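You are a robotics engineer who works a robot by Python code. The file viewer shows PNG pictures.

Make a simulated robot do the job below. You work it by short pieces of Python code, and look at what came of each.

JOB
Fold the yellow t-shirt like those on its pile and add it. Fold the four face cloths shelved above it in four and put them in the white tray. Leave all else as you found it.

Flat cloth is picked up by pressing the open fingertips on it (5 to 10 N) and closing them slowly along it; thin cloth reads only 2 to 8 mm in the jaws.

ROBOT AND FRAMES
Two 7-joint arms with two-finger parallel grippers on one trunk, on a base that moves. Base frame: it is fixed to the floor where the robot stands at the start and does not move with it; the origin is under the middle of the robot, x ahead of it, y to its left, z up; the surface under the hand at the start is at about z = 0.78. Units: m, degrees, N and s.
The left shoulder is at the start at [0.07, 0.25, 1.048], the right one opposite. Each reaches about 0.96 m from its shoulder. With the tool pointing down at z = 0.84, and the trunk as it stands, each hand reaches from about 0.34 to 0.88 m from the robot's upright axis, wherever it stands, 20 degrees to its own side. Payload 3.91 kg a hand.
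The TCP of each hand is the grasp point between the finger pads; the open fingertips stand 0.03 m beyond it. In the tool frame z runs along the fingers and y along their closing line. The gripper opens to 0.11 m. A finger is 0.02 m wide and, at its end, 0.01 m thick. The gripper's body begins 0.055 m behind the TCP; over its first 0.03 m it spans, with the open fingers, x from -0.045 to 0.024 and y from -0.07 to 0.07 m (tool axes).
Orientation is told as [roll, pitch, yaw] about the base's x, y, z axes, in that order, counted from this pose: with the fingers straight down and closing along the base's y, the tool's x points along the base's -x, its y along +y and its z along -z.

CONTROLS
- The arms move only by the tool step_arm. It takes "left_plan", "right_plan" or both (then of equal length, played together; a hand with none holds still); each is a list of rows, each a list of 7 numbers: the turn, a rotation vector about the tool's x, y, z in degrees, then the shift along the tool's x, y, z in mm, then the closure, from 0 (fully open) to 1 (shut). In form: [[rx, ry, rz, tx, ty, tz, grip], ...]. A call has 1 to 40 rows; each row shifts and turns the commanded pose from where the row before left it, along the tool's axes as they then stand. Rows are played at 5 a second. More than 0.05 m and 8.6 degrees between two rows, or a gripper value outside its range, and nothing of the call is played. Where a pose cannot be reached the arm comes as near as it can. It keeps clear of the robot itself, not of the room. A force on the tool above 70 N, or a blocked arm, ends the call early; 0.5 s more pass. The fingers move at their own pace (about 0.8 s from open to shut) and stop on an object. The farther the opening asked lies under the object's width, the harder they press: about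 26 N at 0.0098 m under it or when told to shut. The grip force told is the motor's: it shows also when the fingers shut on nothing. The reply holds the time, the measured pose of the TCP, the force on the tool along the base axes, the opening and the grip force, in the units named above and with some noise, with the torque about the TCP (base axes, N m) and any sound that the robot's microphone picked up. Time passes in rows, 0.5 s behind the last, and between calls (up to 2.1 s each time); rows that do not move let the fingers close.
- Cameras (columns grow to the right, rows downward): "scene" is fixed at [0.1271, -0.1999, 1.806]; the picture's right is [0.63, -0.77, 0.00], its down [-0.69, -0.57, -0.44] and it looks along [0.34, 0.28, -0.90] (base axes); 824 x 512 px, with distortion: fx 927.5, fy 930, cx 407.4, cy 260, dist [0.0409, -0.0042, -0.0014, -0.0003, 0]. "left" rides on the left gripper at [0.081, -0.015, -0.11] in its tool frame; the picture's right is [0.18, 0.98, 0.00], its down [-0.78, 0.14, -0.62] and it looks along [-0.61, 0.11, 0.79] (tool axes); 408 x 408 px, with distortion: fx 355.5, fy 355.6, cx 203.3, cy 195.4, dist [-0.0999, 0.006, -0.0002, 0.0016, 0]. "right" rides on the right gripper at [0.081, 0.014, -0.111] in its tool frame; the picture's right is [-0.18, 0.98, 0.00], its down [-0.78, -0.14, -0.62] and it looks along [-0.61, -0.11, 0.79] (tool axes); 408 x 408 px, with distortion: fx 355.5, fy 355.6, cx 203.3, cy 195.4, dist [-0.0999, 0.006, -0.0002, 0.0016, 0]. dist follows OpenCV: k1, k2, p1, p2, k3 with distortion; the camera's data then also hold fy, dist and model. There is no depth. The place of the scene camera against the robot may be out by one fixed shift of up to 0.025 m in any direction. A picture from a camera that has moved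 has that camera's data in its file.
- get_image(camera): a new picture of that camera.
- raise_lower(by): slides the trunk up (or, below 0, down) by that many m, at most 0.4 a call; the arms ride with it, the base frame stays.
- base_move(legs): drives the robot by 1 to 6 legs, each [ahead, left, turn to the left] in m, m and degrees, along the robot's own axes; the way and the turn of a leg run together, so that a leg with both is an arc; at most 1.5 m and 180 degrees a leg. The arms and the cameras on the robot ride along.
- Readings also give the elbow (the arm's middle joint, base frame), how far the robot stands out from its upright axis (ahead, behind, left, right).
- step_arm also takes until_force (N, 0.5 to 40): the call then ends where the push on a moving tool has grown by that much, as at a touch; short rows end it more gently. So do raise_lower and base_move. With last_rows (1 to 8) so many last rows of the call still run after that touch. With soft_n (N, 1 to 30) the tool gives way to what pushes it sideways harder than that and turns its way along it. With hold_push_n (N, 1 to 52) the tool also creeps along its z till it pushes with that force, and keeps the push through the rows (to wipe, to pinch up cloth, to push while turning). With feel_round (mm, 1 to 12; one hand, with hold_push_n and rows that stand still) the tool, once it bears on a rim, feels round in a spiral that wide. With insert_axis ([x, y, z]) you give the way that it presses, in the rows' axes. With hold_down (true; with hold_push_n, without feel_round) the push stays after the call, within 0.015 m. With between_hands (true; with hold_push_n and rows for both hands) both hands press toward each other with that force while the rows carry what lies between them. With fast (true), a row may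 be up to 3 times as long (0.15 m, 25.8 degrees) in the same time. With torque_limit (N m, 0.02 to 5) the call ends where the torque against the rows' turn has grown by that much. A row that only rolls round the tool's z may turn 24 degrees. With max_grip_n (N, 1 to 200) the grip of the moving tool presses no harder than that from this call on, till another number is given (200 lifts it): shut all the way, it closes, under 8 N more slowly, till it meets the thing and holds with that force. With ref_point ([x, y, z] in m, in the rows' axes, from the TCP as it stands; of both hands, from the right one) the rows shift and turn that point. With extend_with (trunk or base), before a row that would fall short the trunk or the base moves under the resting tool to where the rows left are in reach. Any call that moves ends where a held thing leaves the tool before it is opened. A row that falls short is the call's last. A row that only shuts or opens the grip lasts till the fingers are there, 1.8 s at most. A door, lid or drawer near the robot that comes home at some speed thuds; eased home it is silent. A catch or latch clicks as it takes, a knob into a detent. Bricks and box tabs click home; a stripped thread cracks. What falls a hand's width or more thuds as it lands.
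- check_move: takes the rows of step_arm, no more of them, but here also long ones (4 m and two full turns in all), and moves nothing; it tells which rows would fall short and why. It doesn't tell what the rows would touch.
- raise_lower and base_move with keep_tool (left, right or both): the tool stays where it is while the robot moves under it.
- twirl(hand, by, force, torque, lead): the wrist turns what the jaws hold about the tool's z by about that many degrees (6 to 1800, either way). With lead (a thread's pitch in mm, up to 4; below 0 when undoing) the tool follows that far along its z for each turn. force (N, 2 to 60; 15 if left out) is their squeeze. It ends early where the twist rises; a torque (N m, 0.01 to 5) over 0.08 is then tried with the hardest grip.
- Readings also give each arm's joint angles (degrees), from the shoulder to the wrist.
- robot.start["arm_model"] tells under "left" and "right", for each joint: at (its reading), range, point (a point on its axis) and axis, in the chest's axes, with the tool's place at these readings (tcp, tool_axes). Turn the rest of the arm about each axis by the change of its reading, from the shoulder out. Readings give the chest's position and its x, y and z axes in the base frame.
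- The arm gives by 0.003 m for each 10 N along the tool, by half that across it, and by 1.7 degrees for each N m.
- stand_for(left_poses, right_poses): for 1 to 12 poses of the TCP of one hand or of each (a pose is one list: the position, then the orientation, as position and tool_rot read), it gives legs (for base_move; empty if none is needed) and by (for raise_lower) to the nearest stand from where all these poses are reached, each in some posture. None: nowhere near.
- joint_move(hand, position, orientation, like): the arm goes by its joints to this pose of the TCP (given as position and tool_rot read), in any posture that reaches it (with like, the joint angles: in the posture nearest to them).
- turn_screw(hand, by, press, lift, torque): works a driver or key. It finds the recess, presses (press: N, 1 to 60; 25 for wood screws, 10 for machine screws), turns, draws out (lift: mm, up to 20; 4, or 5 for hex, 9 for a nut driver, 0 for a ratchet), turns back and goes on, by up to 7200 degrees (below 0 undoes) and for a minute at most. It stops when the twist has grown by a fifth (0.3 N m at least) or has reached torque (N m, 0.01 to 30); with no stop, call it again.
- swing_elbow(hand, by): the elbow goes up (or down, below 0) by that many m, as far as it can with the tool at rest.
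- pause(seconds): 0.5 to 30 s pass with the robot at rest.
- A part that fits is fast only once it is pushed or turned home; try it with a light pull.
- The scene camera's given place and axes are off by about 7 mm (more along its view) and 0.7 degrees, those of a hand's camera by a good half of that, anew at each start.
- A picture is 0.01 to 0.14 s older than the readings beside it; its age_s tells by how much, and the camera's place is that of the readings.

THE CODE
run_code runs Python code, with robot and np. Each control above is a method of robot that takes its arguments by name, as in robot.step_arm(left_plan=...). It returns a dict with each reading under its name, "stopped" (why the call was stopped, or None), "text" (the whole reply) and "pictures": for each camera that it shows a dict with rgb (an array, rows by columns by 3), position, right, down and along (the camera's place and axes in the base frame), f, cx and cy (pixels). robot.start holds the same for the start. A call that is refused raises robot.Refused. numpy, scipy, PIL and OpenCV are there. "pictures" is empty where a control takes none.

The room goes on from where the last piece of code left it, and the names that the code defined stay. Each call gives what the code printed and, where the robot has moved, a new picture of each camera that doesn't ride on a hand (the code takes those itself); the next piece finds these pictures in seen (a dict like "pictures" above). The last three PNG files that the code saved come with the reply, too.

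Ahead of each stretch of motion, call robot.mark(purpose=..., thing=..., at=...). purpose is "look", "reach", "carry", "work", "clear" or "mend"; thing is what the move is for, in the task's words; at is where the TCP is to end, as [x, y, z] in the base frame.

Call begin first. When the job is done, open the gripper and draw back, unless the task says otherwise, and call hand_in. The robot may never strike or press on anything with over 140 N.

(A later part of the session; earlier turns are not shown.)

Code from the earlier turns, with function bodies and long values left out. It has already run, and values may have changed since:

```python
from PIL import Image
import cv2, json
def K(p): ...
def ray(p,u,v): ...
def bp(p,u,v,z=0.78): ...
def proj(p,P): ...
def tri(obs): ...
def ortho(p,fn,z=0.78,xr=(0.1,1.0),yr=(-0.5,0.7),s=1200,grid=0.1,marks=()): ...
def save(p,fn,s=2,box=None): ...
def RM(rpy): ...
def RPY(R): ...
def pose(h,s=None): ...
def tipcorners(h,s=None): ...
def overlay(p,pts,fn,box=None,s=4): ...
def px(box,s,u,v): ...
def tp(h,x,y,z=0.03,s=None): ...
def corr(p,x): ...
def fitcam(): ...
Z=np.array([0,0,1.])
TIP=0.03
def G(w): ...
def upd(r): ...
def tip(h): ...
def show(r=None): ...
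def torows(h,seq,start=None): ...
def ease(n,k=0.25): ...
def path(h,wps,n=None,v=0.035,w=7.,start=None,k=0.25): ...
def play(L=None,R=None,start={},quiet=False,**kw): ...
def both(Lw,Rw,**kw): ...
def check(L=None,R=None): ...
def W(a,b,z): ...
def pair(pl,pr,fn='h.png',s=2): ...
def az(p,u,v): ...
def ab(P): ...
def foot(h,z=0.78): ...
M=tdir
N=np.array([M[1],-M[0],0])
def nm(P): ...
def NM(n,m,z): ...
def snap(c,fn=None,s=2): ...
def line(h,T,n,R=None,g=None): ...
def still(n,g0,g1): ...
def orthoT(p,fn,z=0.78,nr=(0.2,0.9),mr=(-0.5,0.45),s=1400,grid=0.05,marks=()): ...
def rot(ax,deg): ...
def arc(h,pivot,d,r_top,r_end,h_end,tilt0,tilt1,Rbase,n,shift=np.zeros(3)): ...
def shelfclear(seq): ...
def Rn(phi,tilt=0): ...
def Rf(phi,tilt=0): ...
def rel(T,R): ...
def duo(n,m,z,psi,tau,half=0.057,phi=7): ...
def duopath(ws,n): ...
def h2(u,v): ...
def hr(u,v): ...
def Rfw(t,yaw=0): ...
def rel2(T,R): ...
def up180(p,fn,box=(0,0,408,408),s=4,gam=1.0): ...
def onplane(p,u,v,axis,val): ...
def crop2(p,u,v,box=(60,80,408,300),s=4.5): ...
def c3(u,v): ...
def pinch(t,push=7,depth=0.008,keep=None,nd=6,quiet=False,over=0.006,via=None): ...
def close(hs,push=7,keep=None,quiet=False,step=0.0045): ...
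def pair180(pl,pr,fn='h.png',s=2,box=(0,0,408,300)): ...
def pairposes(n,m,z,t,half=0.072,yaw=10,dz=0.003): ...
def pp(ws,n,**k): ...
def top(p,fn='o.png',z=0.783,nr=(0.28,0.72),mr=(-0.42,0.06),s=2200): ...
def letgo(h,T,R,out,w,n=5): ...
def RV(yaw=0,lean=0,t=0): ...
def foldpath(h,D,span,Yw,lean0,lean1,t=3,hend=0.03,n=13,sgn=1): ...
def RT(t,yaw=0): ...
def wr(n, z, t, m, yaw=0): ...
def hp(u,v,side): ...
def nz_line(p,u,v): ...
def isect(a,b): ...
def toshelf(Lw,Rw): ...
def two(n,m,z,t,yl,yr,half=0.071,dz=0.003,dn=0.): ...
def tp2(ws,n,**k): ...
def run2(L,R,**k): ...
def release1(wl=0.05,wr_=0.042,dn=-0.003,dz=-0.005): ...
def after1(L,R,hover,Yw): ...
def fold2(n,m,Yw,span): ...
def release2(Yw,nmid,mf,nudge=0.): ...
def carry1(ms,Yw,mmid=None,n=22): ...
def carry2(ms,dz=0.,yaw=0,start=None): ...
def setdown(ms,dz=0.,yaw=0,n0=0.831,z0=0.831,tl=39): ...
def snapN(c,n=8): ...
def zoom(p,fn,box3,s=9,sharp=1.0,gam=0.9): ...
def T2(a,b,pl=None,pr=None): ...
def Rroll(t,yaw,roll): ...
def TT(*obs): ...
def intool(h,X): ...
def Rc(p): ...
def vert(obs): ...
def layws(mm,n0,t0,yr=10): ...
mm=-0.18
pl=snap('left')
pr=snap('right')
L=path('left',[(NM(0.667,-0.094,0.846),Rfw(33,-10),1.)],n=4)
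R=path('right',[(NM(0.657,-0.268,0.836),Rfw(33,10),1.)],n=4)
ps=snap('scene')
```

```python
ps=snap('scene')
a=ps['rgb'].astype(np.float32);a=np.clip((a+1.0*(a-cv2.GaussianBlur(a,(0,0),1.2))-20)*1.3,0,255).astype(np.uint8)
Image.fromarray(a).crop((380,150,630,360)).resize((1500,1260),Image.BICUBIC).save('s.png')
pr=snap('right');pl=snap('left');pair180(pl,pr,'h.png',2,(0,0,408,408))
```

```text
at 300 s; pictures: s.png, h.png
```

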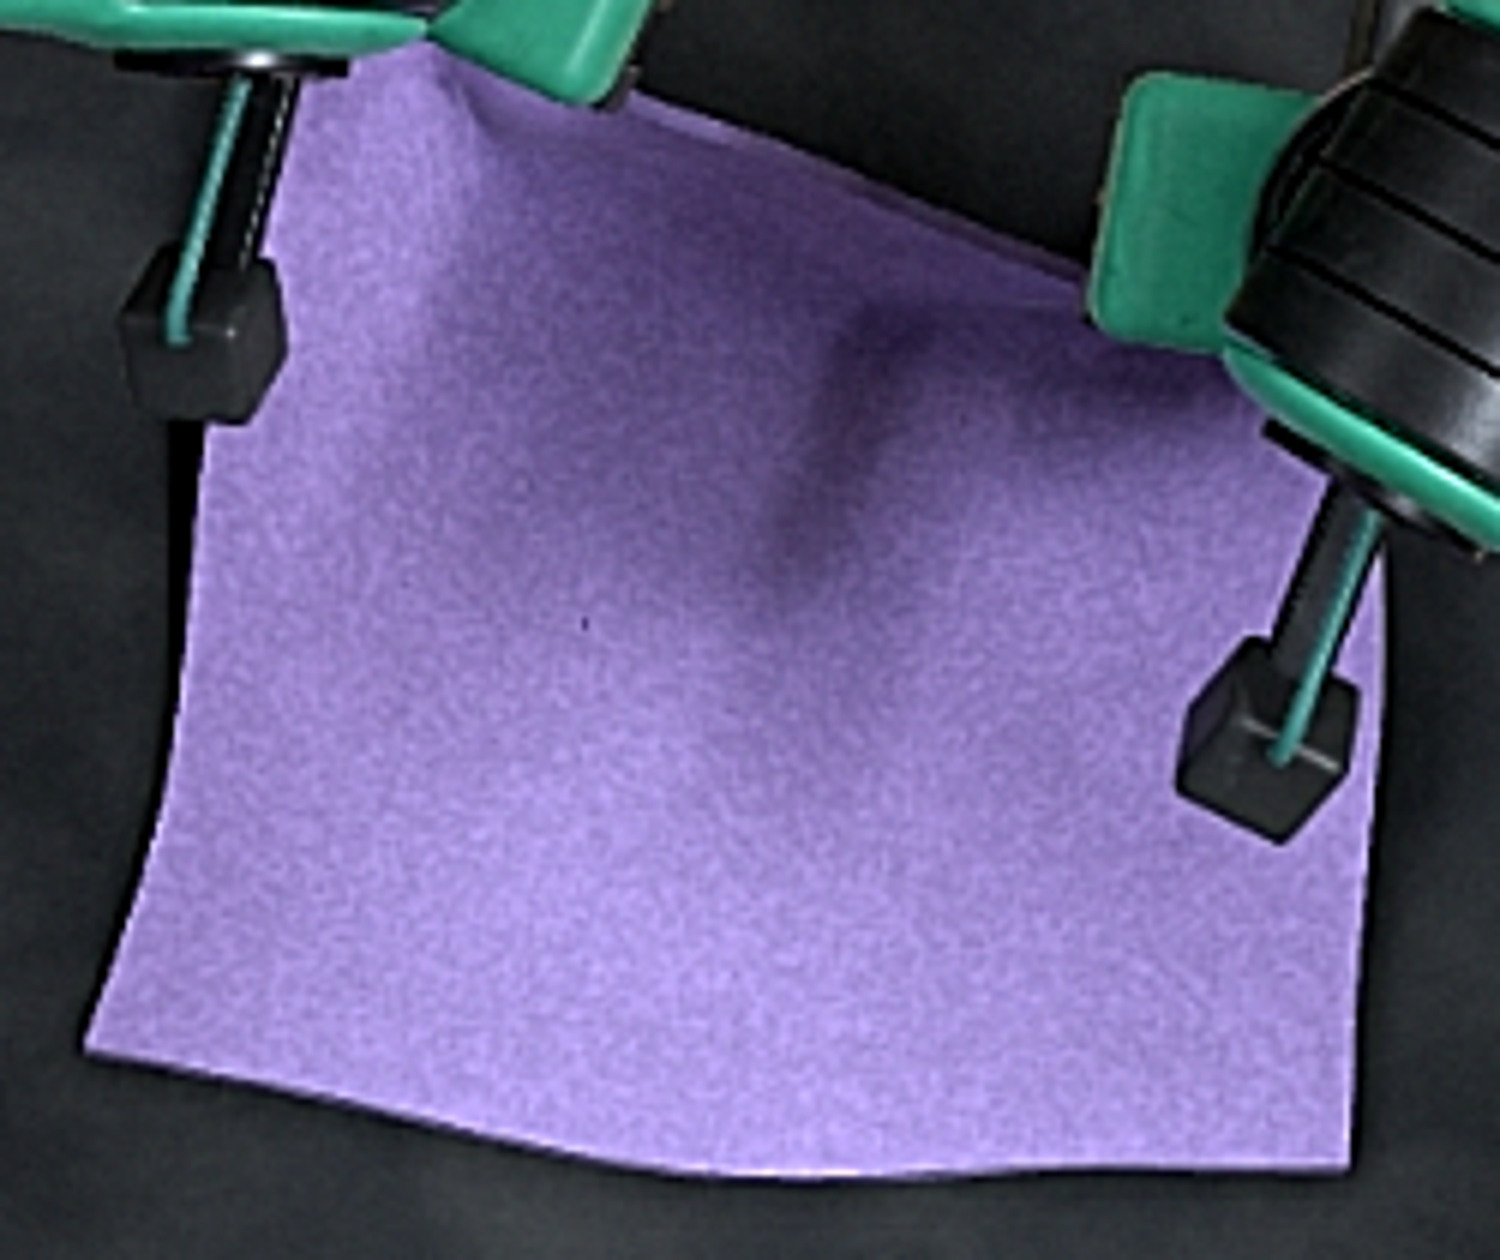

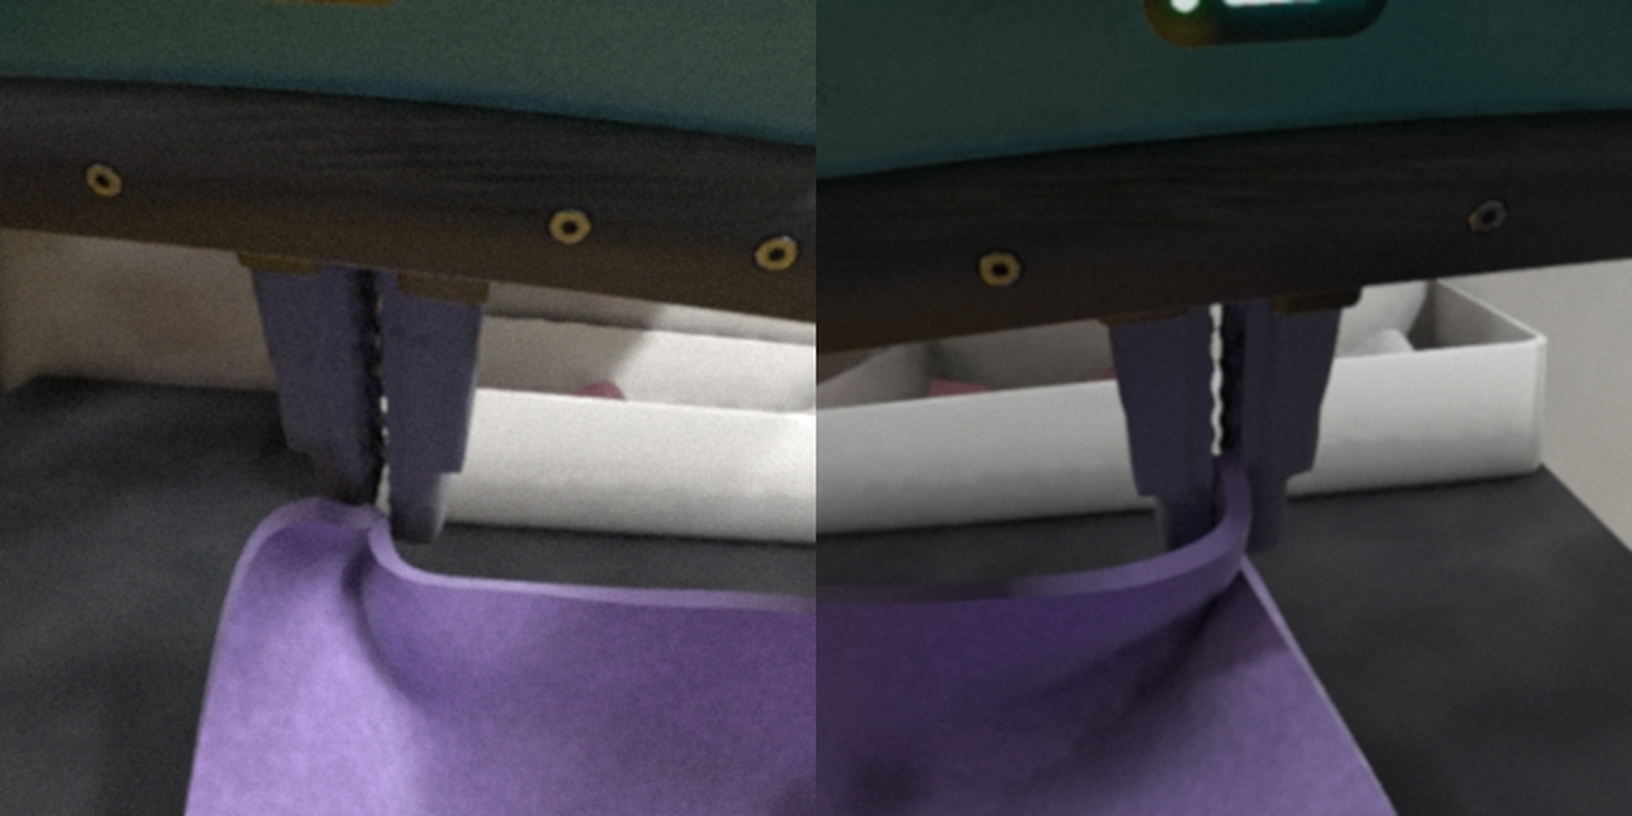

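```python
Lw=[(NM(0.59,-0.099,0.886),Rfw(30,-6),1.),(NM(0.51,-0.105,0.862),Rfw(27,-2),1.),(NM(0.437,-0.110,0.803),Rfw(25,1),1.)]
Rw=[(NM(0.605,-0.274,0.876),Rfw(30,13),1.),(NM(0.543,-0.281,0.853),Rfw(27,17),1.),(NM(0.485,-0.286,0.797),Rfw(25,20),1.)]
L=path('left',Lw,n=13);R=path('right',Rw,n=13)
print([round(float(np.linalg.norm(a[0]-b[0])),3) for a,b in zip(L,R)],shelfclear(L),shelfclear(R))
robot.mark(purpose='work',thing='purple face cloth: first fold',at=(R[-1][0]-R[-1][1][:,2]*TIP).tolist())
run2(L,R)
ps=snap('scene');top(ps,z=0.787);pl=snap('left');pr=snap('right');pair180(pl,pr,'h.png')
```

```text
[0.174, 0.174, 0.175, 0.175, 0.176, 0.177, 0.178, 0.179, 0.18, 0.181, 0.182, 0.182, 0.183] 0.054 0.061
t 302.8 stopped: None
  left tip [0.4494 0.0374 0.8042] rot [-0.4, -25.0, 19.9] F [-0.2, 0.7, 0.4] w 0.0036 gf 3.2 q [122.7, -2.1, -124.0, 116.8, 77.9, -51.7, 111.5] el [0.245, 0.26, 1.251]
  right tip [ 0.551  -0.114   0.7977] rot [-0.3, -25.1, 38.9] F [0.3, 0.1, 0.6] w 0.0032 gf 9.4 q [100.7, 65.4, -111.2, 136.5, 60.5, -68.8, 69.3] el [0.5262, -0.5322, 1.0721]
  * left joints allow a turn about the tool's z of: [280.0, -100.0]
  * right joints allow a turn about the tool's z of: [110.0, -250.0]
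at 303 s; pictures: scene, o.png, h.png
```

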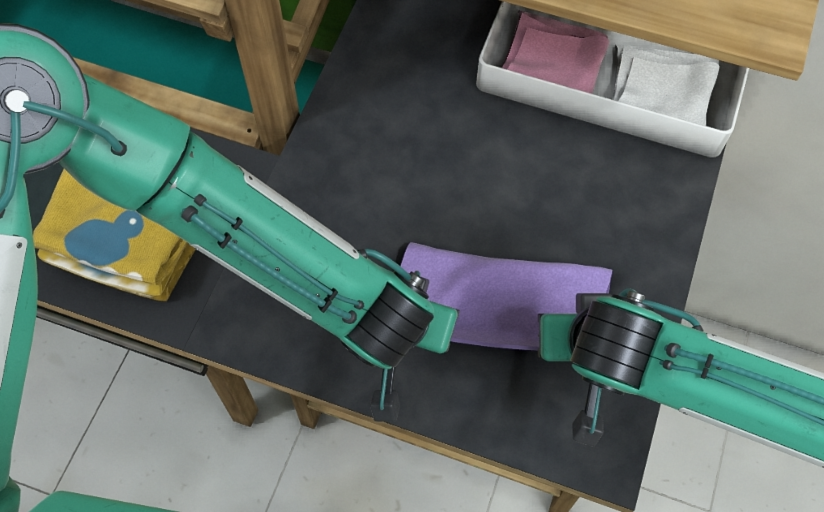

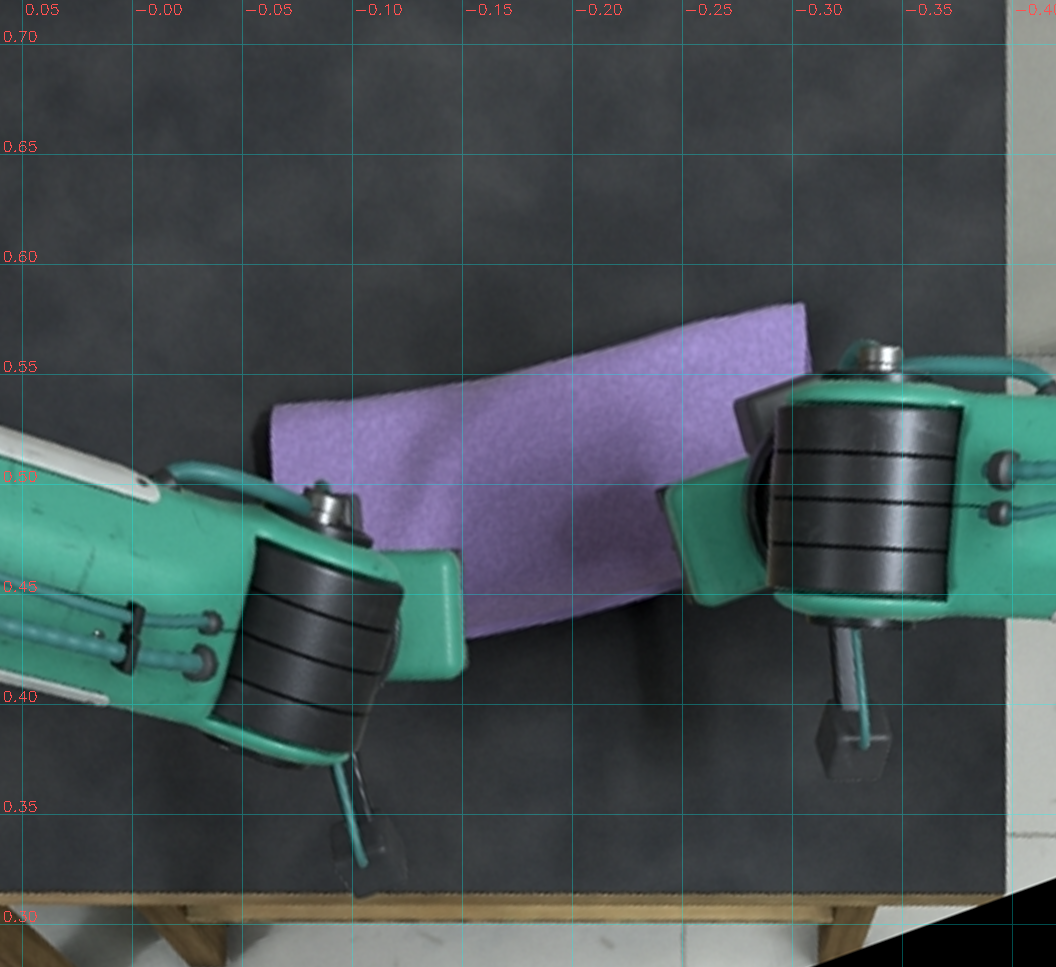

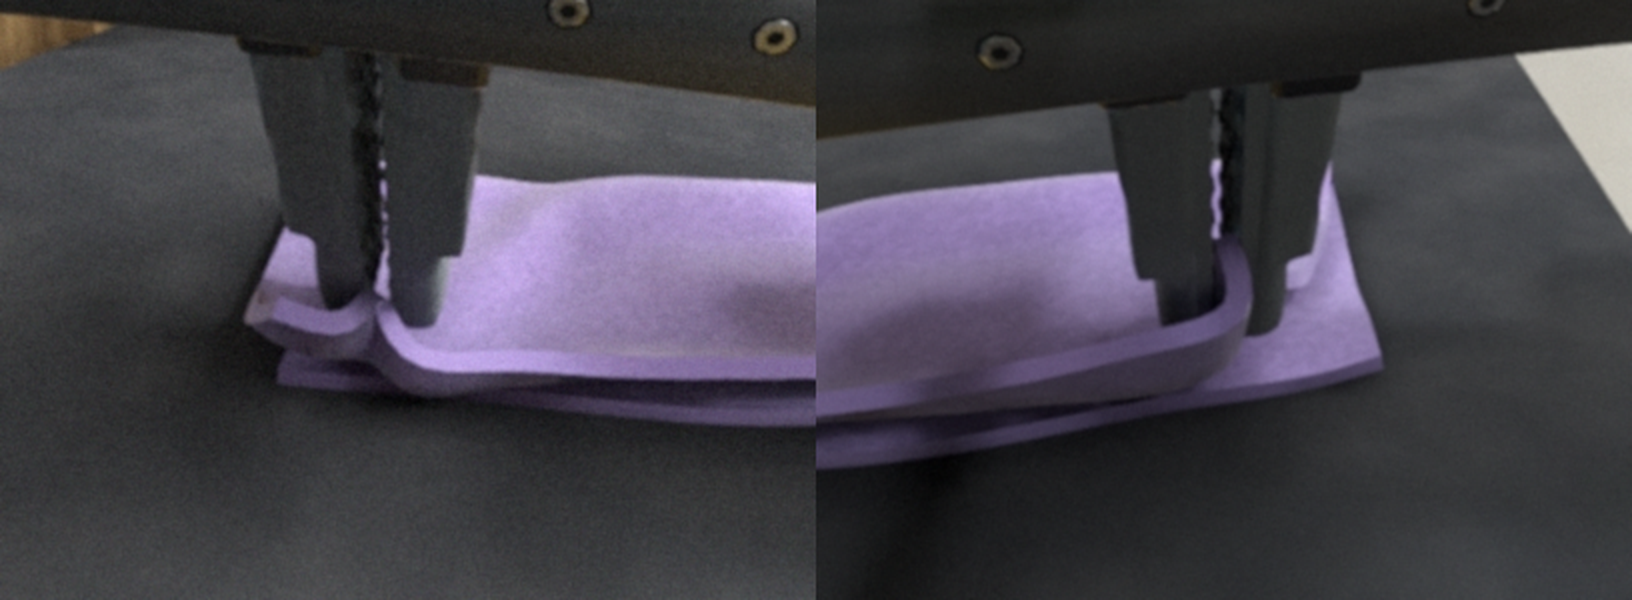

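```python
TL,Rl=tip('left');TR,Rr=tip('right')
yl=Rl[:,1];yr=-Rr[:,1]
TL=TL+0.003*N-0.005*Z;TR=TR+0.001*N-0.004*Z
L=[(TL,Rl,1.),(TL+0.003*yl,Rl,G(0.012)),(TL+0.007*yl,Rl,G(0.022)),(TL+0.011*yl+0.002*Z,Rl,G(0.03)),(TL+0.012*yl+0.004*Z,Rl,G(0.03))]
R=[(TR,Rr,1.),(TR+0.006*yr,Rr,G(0.014)),(TR+0.015*yr,Rr,G(0.028)),(TR+0.026*yr+0.001*Z,Rr,G(0.042)),(TR+0.034*yr+0.004*Z,Rr,G(0.042))]
Yw=12;D=rot(Z,Yw)@M
hover=NM(0.527,-0.297,0.835)
L2=path('left',[(L[-1][0]+0.04*Z-0.008*N+0.005*M,None,None),(NM(0.47,-0.07,1.05),Rfw(30,-10),G(0.06)),(NM(0.52,-0.12,1.30),Rfw(36,-18),0.),(NM(0.565,-0.17,1.405),Rfw(40,-22),0.)],n=22,start=L[-1])
R2=path('right',[(R[-1][0]+0.03*Z+0.003*N,None,None),(hover,RV(Yw,-8,6),G(0.042))],n=10,start=R[-1]);R2+= [R2[-1]]*12
print(robot.check_move(left_plan=torows('left',L+L2),right_plan=torows('right',R+R2))['text'],shelfclear(R2))
```

```text
every row is in reach 0.068
at 303 s; pictures: scene
```

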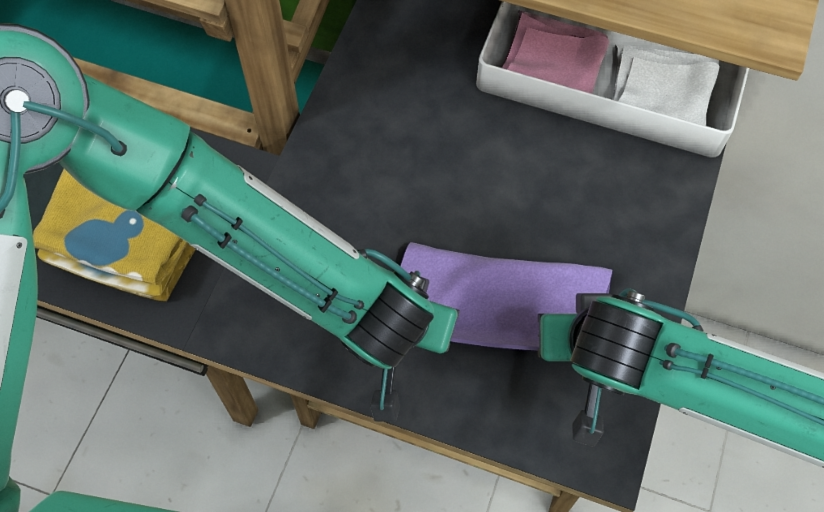

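```python
robot.mark(purpose='clear',thing='purple face cloth: first fold',at=(L[-1][0]+[0,0,0.06]).tolist())
play(L,R,quiet=True)
robot.mark(purpose='reach',thing='purple face cloth: right end',at=(hover-[0,0,0.022]).tolist())
play(L2,R2)
ps=snap('scene');top(ps,z=0.787);pr=snap('right');overlay(pr,foot('right',0.787),'r.png',None,2)
PL11=snap('left');up180(PL11,'l.png',(0,0,408,300),3.5,0.9)
```

```text
t 309.2 stopped: None
  left tip [0.587  0.0191 1.4048] rot [0.1, -39.9, -3.3] F [-0.4, 0.9, 0.0] w 0.1076 gf 0.0 q [144.0, -7.6, -91.1, 39.6, 118.6, -86.1, 22.6] el [0.172, 0.168, 1.363]
  right tip [ 0.5944 -0.111   0.8352] rot [8.0, -6.1, 30.2] F [0.2, 0.0, 0.4] w 0.0423 gf 0.0 q [105.6, 62.2, -107.3, 118.0, 94.2, -73.5, 54.4] el [0.534, -0.514, 1.0939]
  * left joints allow a turn about the tool's z of: [190.0, -160.0]
  * right joints allow a turn about the tool's z of: [120.0, -220.0]
at 309 s; pictures: scene, o.png, r.png, l.png
```

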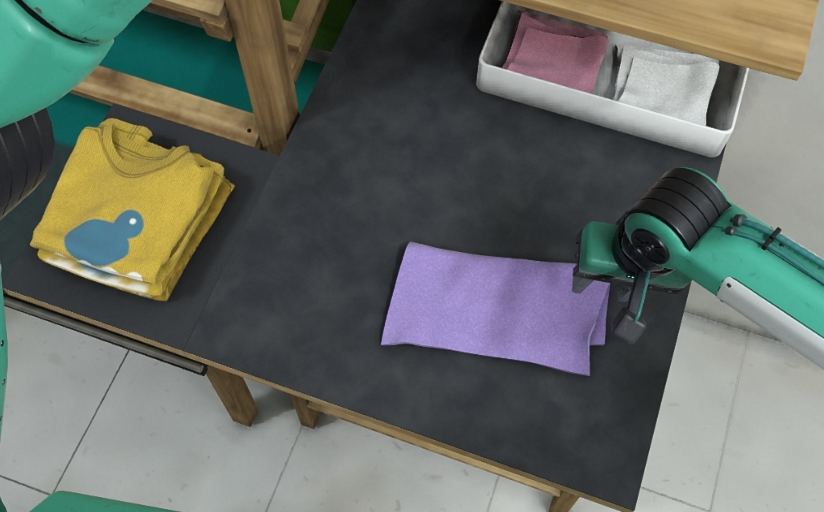

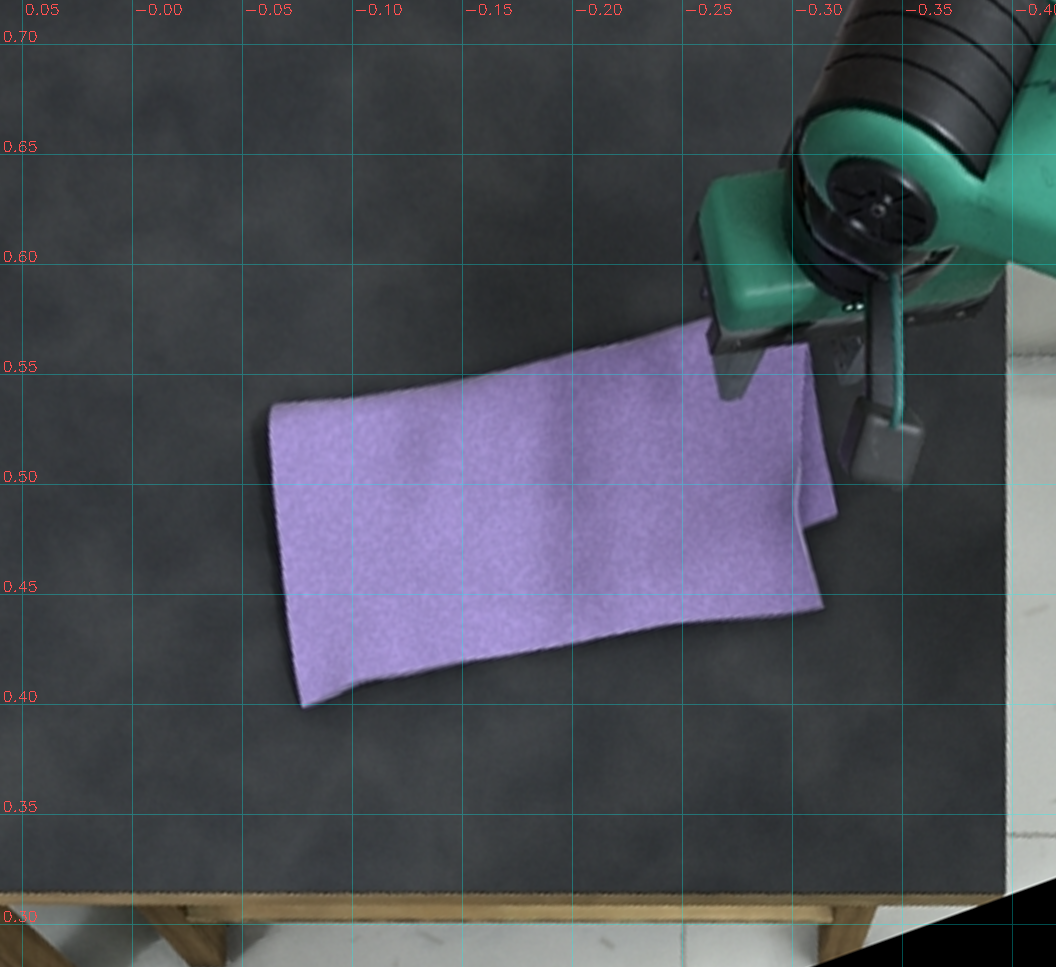

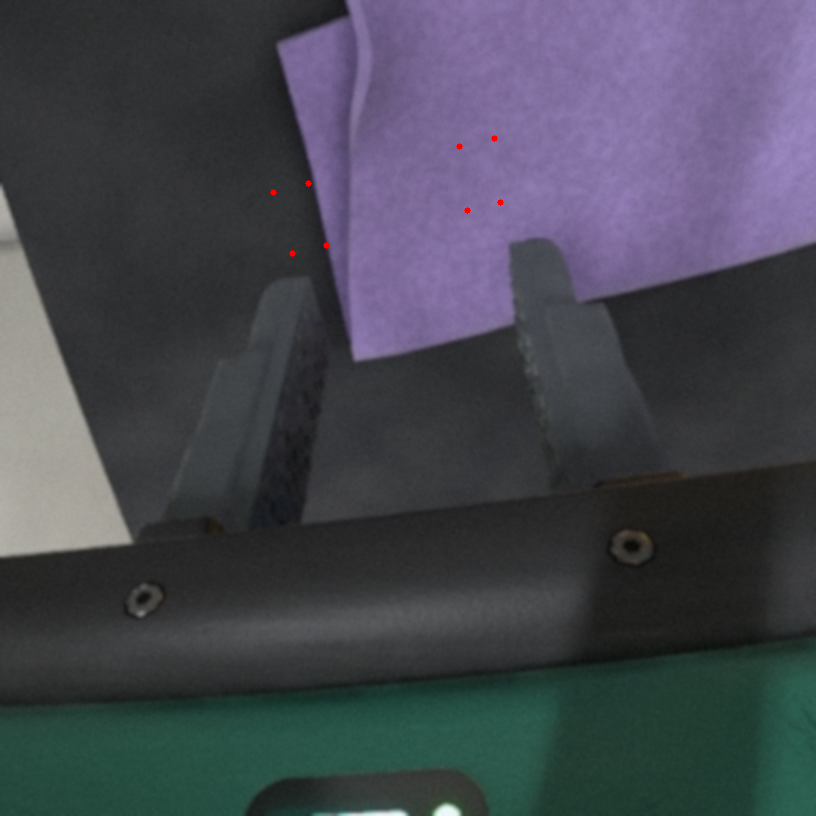

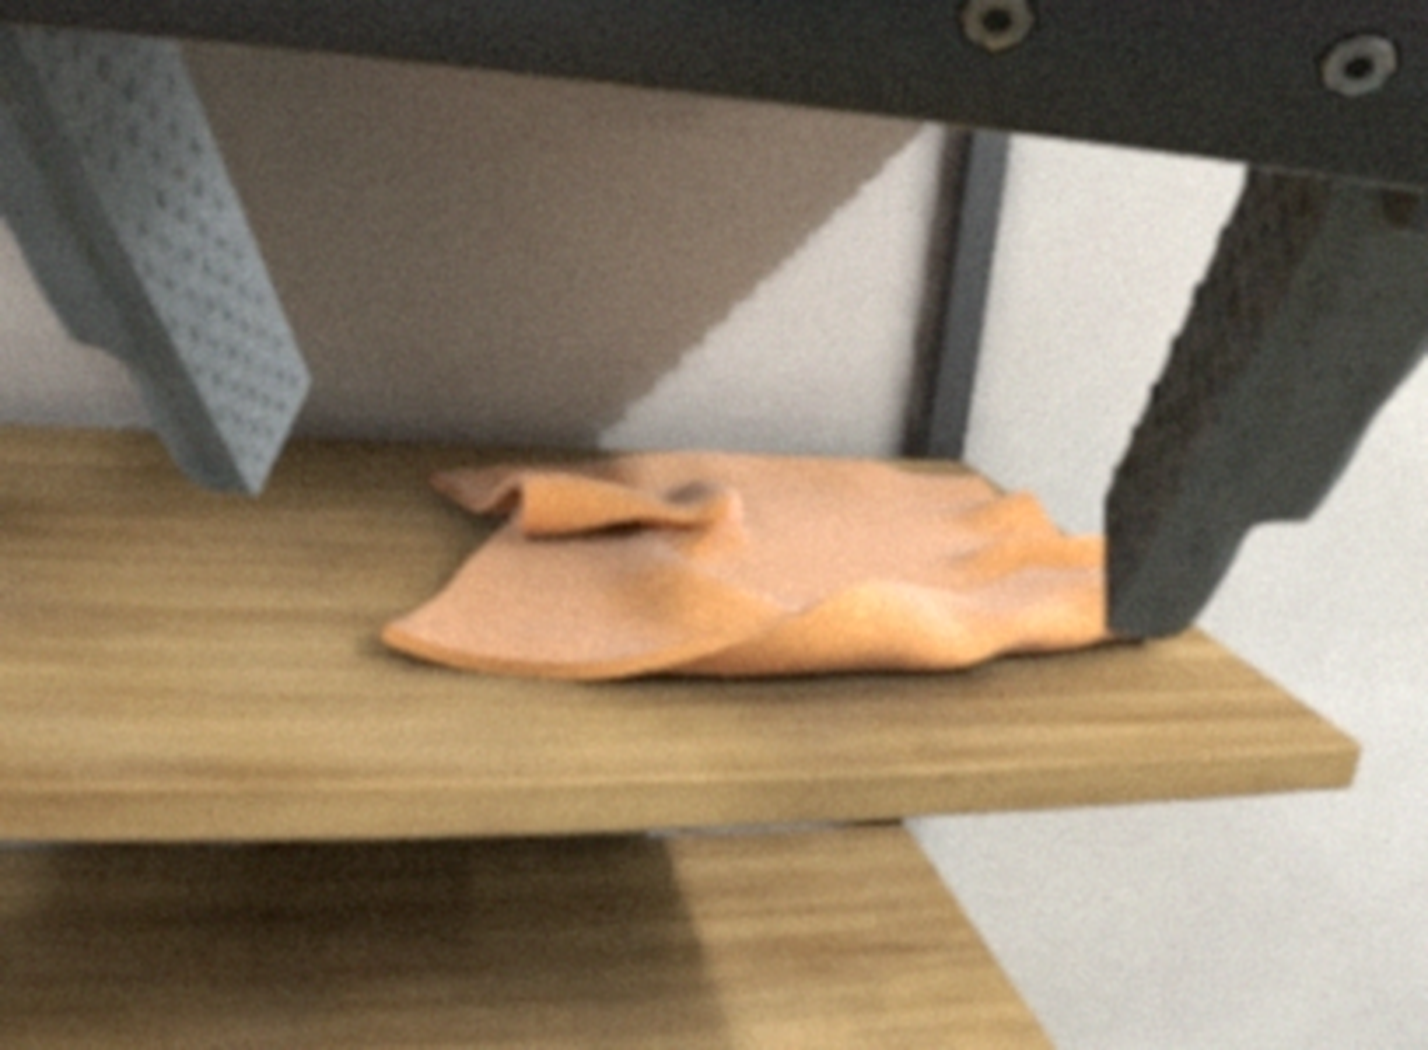

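```python
Rp=RV(7,0,15)
robot.mark(purpose='mend',thing='purple face cloth: overhanging corner',at=NM(0.49,-0.29,0.82).tolist())
R=path('right',[(NM(0.485,-0.292,0.818),RV(9,-3,12),G(0.038)),(NM(0.459,-0.288,0.797),Rp,G(0.036))],n=6);play(R=R,quiet=True)
r=pinch({'right':(NM(0.459,-0.288,0.783),Rp)},nd=5,over=0.004)
pr=snap('right','r.png');ps=snap('scene');top(ps,z=0.787)
```

```text
touch {'right': [0.459, -0.288, 0.783]} stopped in row 5 (right hand): t
t 314.6 stopped: None
  left tip [0.5868 0.019  1.4048] rot [0.1, -40.0, -3.3] F [-0.4, 0.7, 0.0] w 0.1076 gf 0.2 q [144.5, -7.8, -92.8, 39.5, 120.3, -85.6, 22.2] el [0.1701, 0.166, 1.365]
  right tip [ 0.527  -0.1245  0.7825] rot [0.4, -15.0, 25.7] F [-0.3, -2.6, 10.0] w 0.0078 gf 15.5 q [102.0, 60.9, -112.9, 134.9, 70.0, -74.1, 81.8] el [0.5398, -0.5058, 1.0811]
  * left_mean force: [-0.37, 0.87, 0.14]
  * right_mean force: [-0.46, -0.48, 6.29]
  * right joints allow a turn about the tool's z of: [90.0, -260.0]
[[0.459, -0.288, 0.783]]
at 315 s; pictures: scene, r.png, o.png
```

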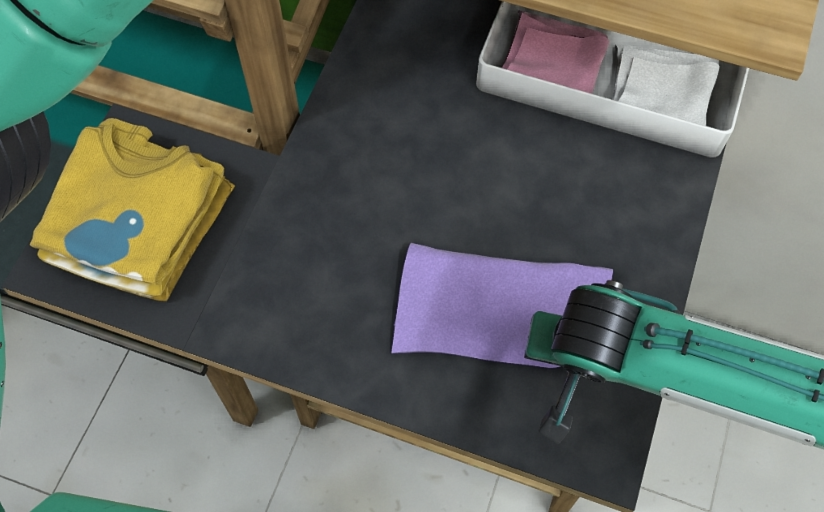

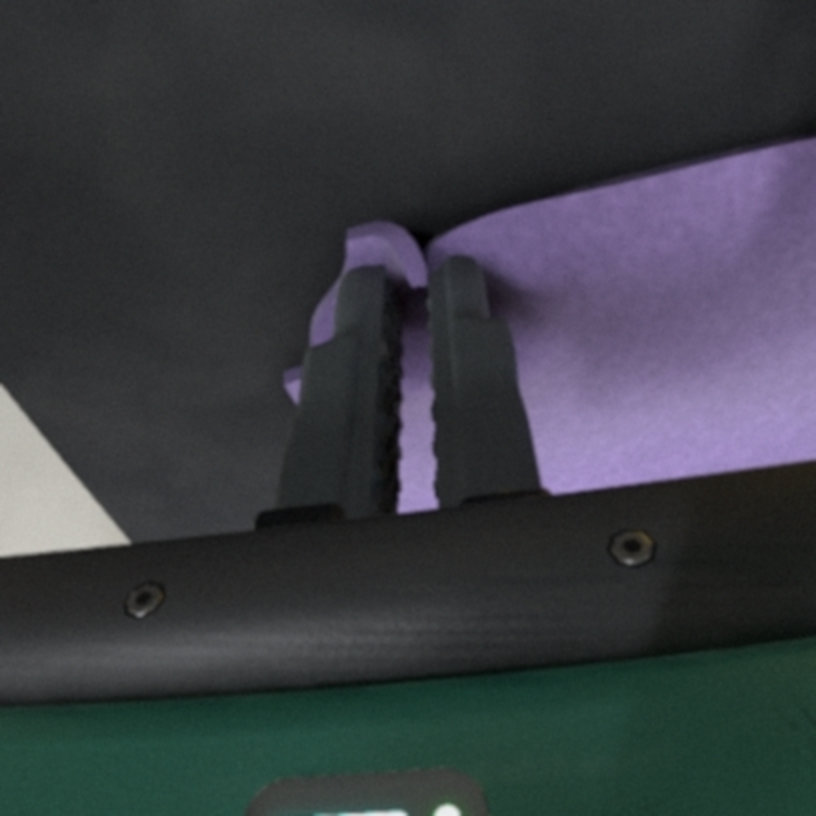

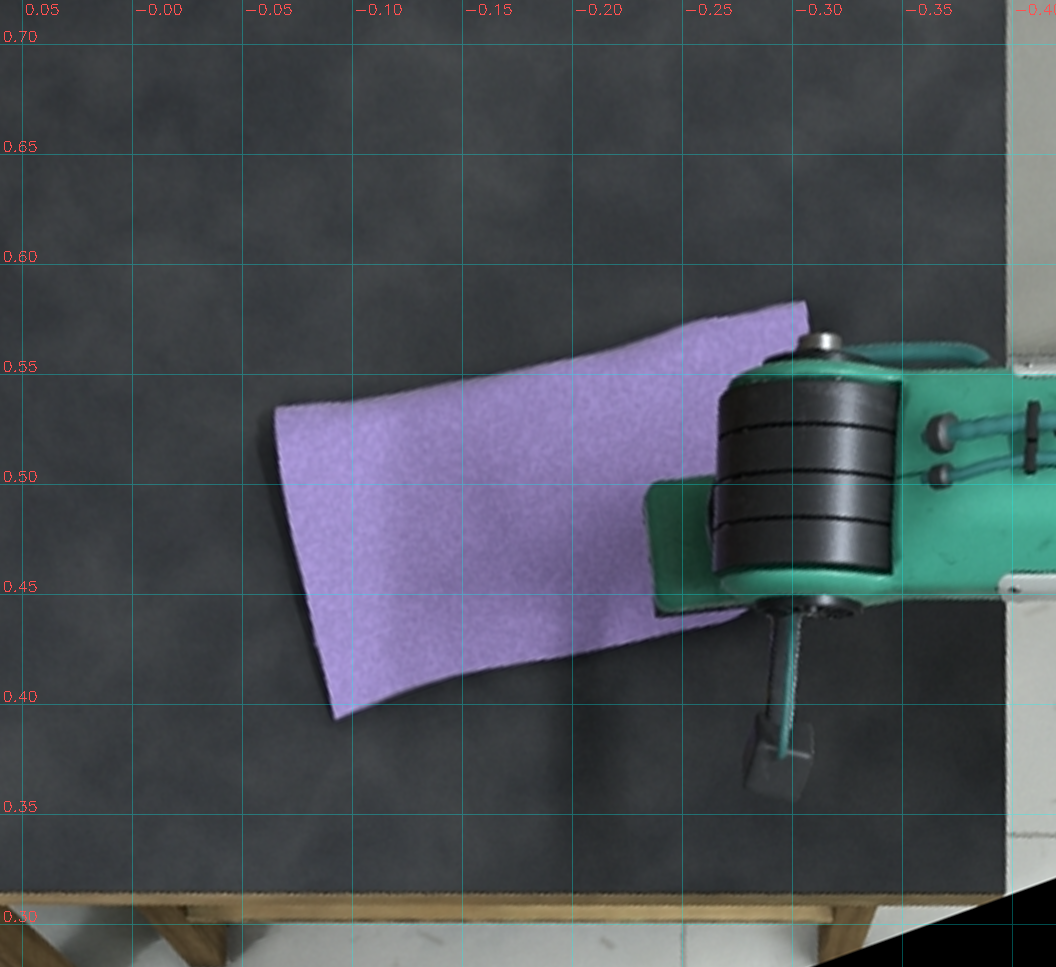

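```python
T,Rp=tip('right')
R=path('right',[(T+0.012*N+0.002*M+0.016*Z,RV(6,0,16),1.),(T+0.032*N+0.006*M+0.018*Z,RV(5,0,17),1.),(T+0.041*N+0.008*M+0.009*Z,RV(5,0,17),1.)],n=7)
play(R=R)
pr=snap('right','r.png');ps=snap('scene');top(ps,z=0.787)
```

```text
t 316.3 stopped: None
  left tip [0.5873 0.0189 1.4047] rot [0.1, -40.0, -3.3] F [-0.5, 0.8, 0.0] w 0.1076 gf 0.1 q [144.6, -7.7, -92.7, 39.6, 120.3, -85.6, 22.2] el [0.169, 0.1659, 1.3649]
  right tip [ 0.5639 -0.1042  0.7894] rot [-0.4, -17.0, 23.8] F [-0.3, -0.1, 0.8] w 0.0048 gf 6.4 q [101.6, 58.0, -111.2, 129.3, 70.1, -74.6, 81.4] el [0.5489, -0.4868, 1.0829]
  * right joints allow a turn about the tool's z of: [90.0, -260.0]
at 316 s; pictures: scene, r.png, o.png
```

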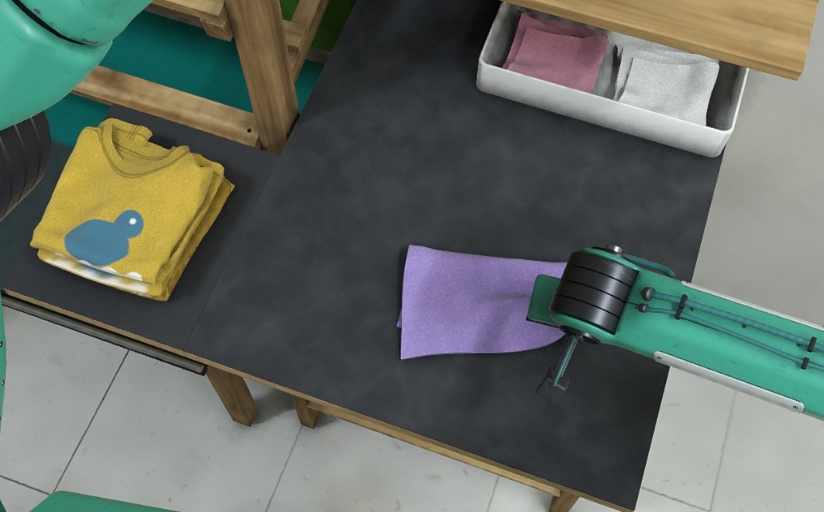

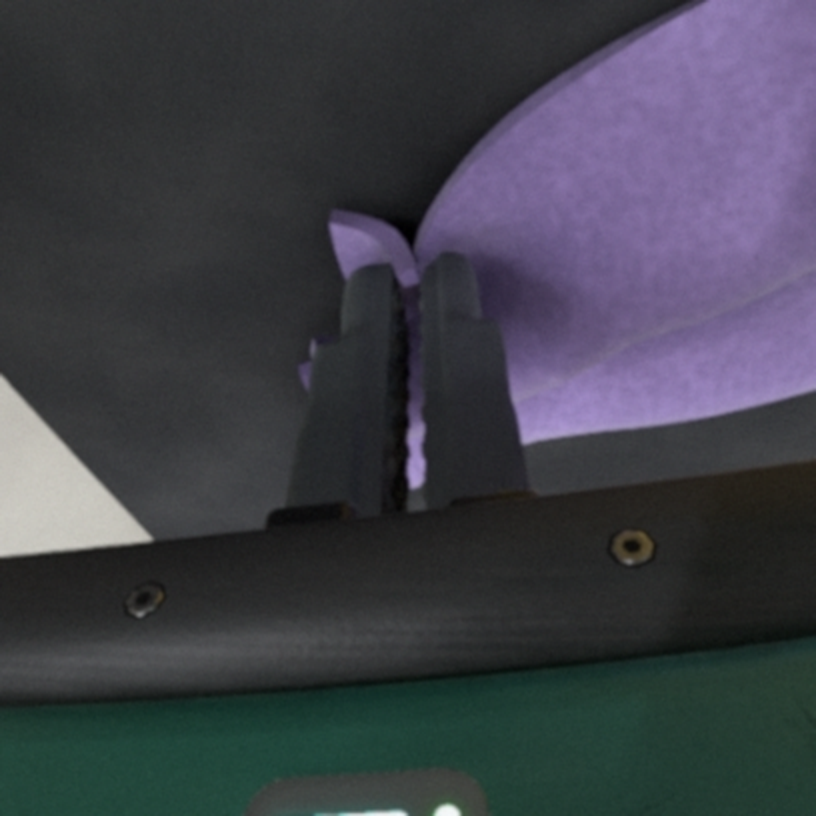

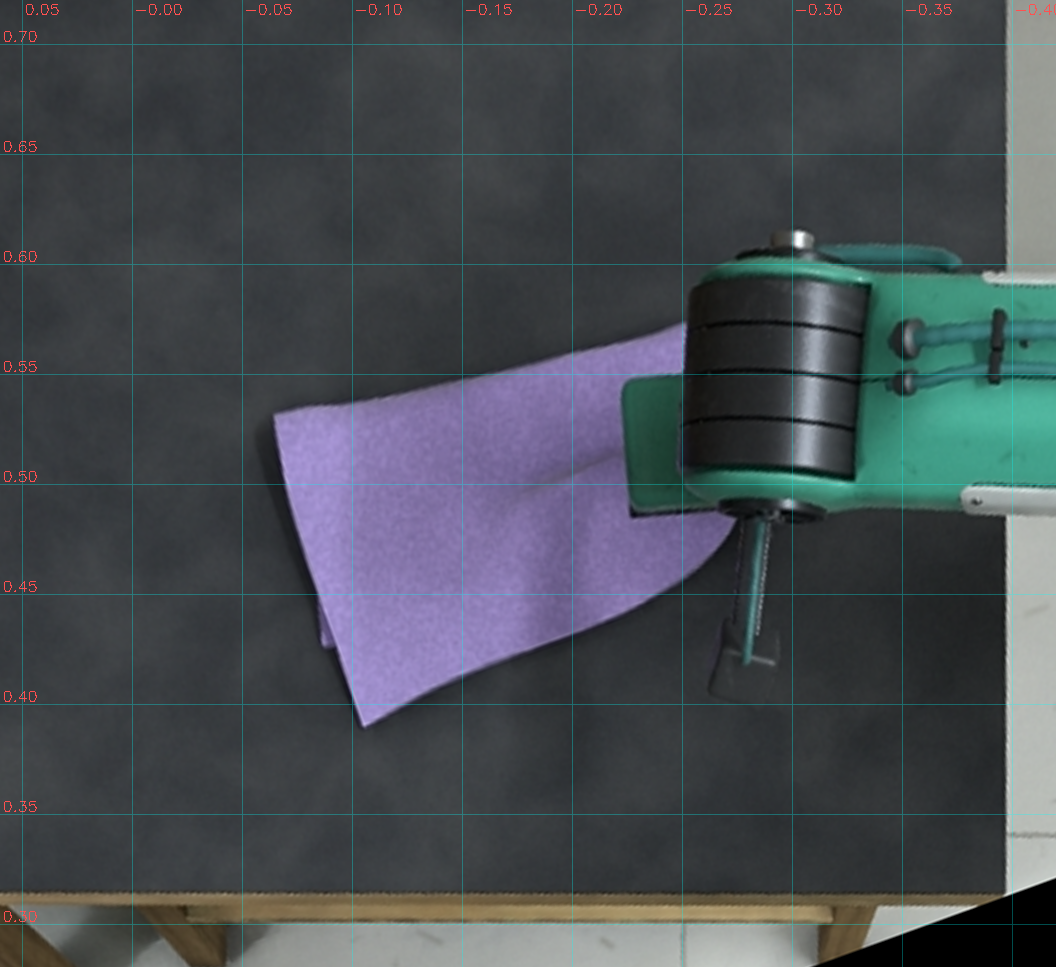

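```python
Rl=Rfw(17,18)
L=path('left',[(NM(0.50,-0.11,1.25),Rfw(34,-12),G(0.08)),(NM(0.44,-0.10,0.97),Rfw(22,8),G(0.04)),(NM(0.415,-0.1215,0.815),Rl,G(0.036))],n=22)
c=robot.check_move(left_plan=torows('left',L))['text'];print(c)
if 'every row' in c:
    robot.mark(purpose='mend',thing='purple face cloth: left corner of the top layer',at=NM(0.41,-0.124,0.816).tolist())
    play(L=L)
pl=snap('left');overlay(pl,foot('left',0.785),'l.png',None,2);ps=snap('scene');top(ps,z=0.787)
```

```text
every row is in reach
t 321.2 stopped: None
  left tip [0.4318 0.0196 0.8152] rot [0.1, -17.0, 36.6] F [-0.3, 0.4, 0.3] w 0.0359 gf 0.1 q [128.2, -7.3, -124.1, 112.5, 99.6, -50.8, 115.4] el [0.242, 0.2161, 1.28]
  right tip [ 0.5639 -0.1041  0.7896] rot [-0.4, -17.1, 23.8] F [0.2, -0.2, 0.6] w 0.0046 gf 6.8 q [101.6, 58.0, -111.2, 129.3, 70.0, -74.6, 81.5] el [0.5492, -0.4868, 1.084]
  * left joints allow a turn about the tool's z of: [280.0, -60.0]
at 321 s; pictures: scene, l.png, o.png
```

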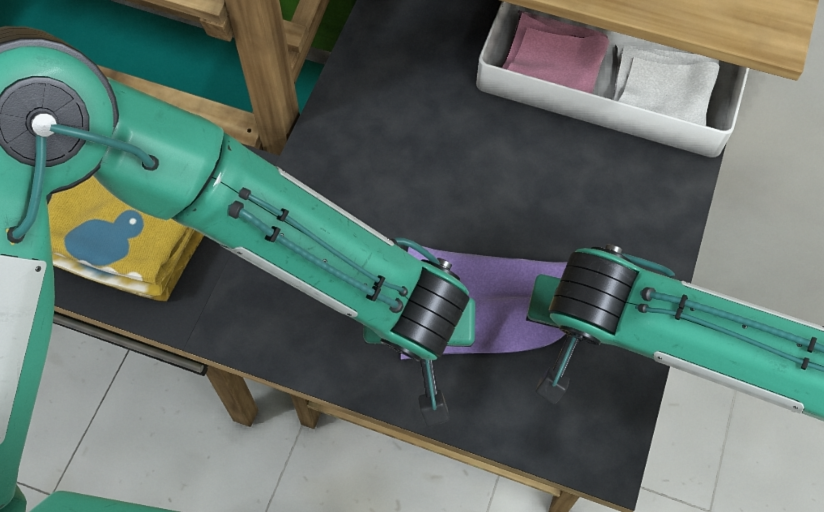

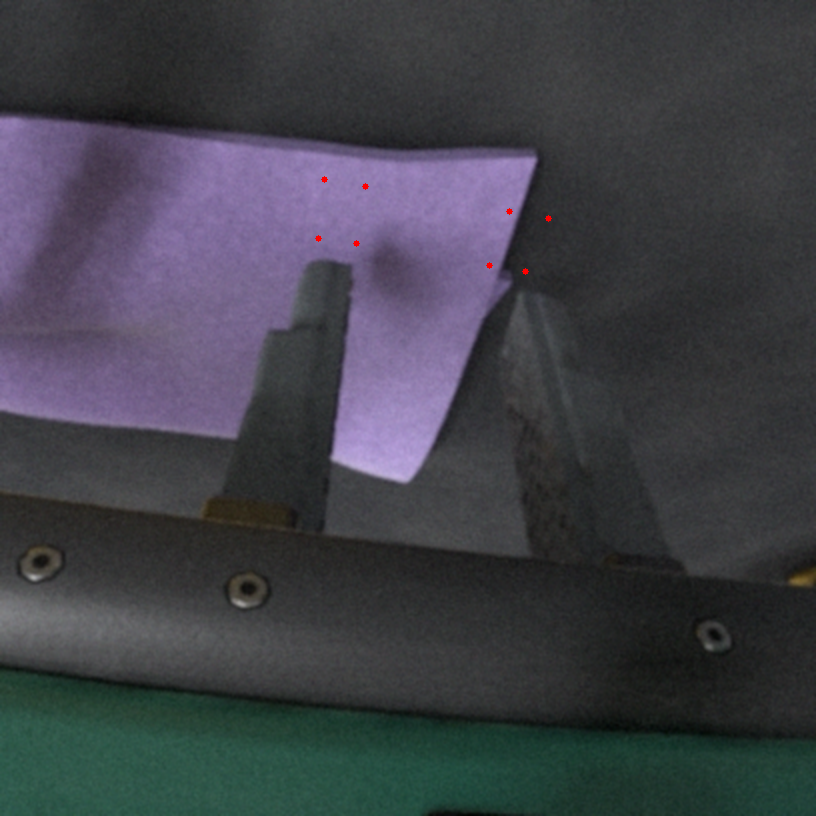

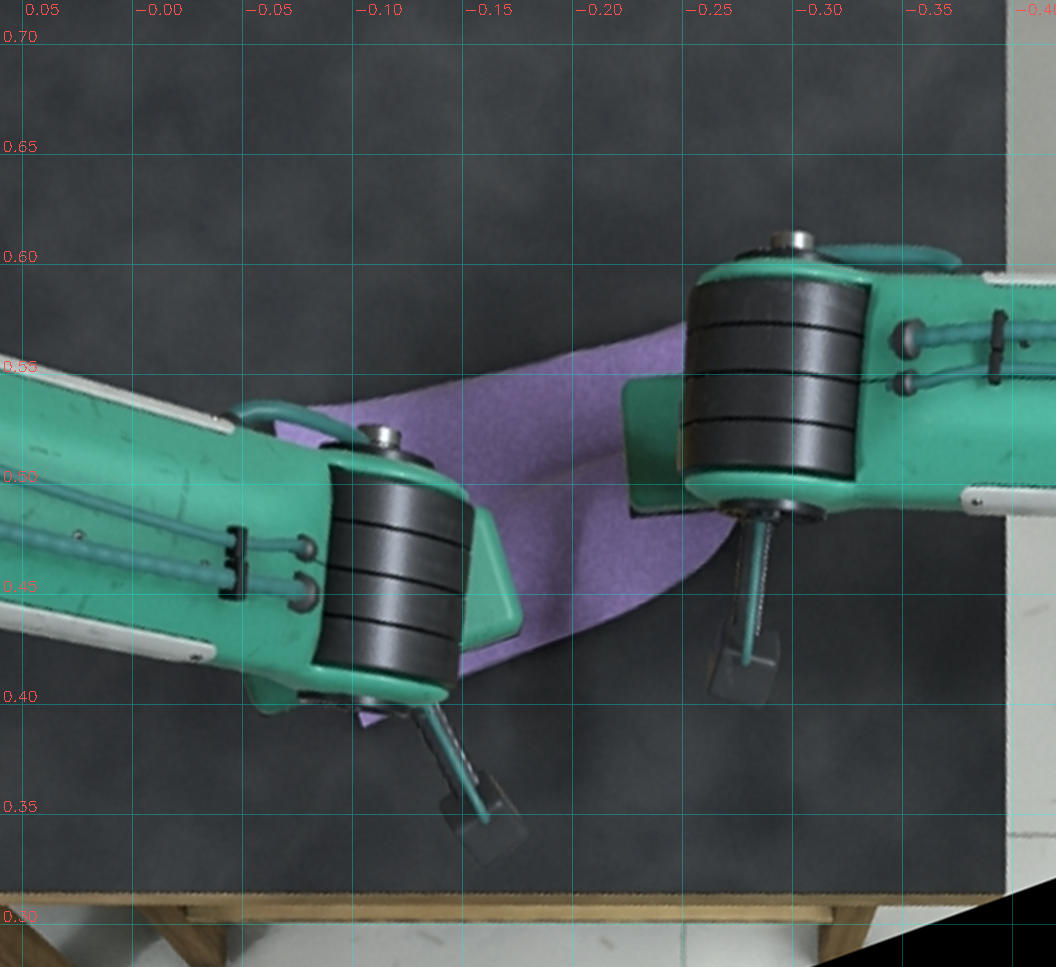

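```python
print('corner',nm(bp(pl,*h2(537,157),0.787)),'bottom corner',nm(bp(pl,*h2(510,277),0.787)))
e=-Rl[:,1]
r=pinch({'left':(NM(0.4165,-0.1265,0.789),Rl)},keep={'left':e*0.85},nd=6,over=0.004)
pl=snap('left');pr=snap('right');pair180(pl,pr,'h.png')
```

```text
corner [ 0.383 -0.111  0.787] bottom corner [ 0.418 -0.094  0.787]
touch {'left': [0.416, -0.127, 0.787]} stopped in row 6 (left hand): th
t 325.4 stopped: None
  left tip [0.4418 0.0045 0.7869] rot [0.3, -17.2, 37.1] F [-4.3, 3.0, 8.6] w 0.007 gf 11.5 q [122.8, -9.8, -123.7, 109.3, 95.5, -53.2, 118.5] el [0.2669, 0.2109, 1.2472]
  right tip [ 0.5636 -0.104   0.7898] rot [-0.4, -17.1, 23.8] F [0.0, -0.2, 0.3] w 0.0048 gf 6.8 q [101.6, 58.0, -111.2, 129.3, 70.0, -74.6, 81.4] el [0.5492, -0.4868, 1.0831]
  * left joints allow a turn about the tool's z of: [290.0, -50.0]
[[0.42, -0.138, 0.787]]
at 325 s; pictures: scene, h.png
```

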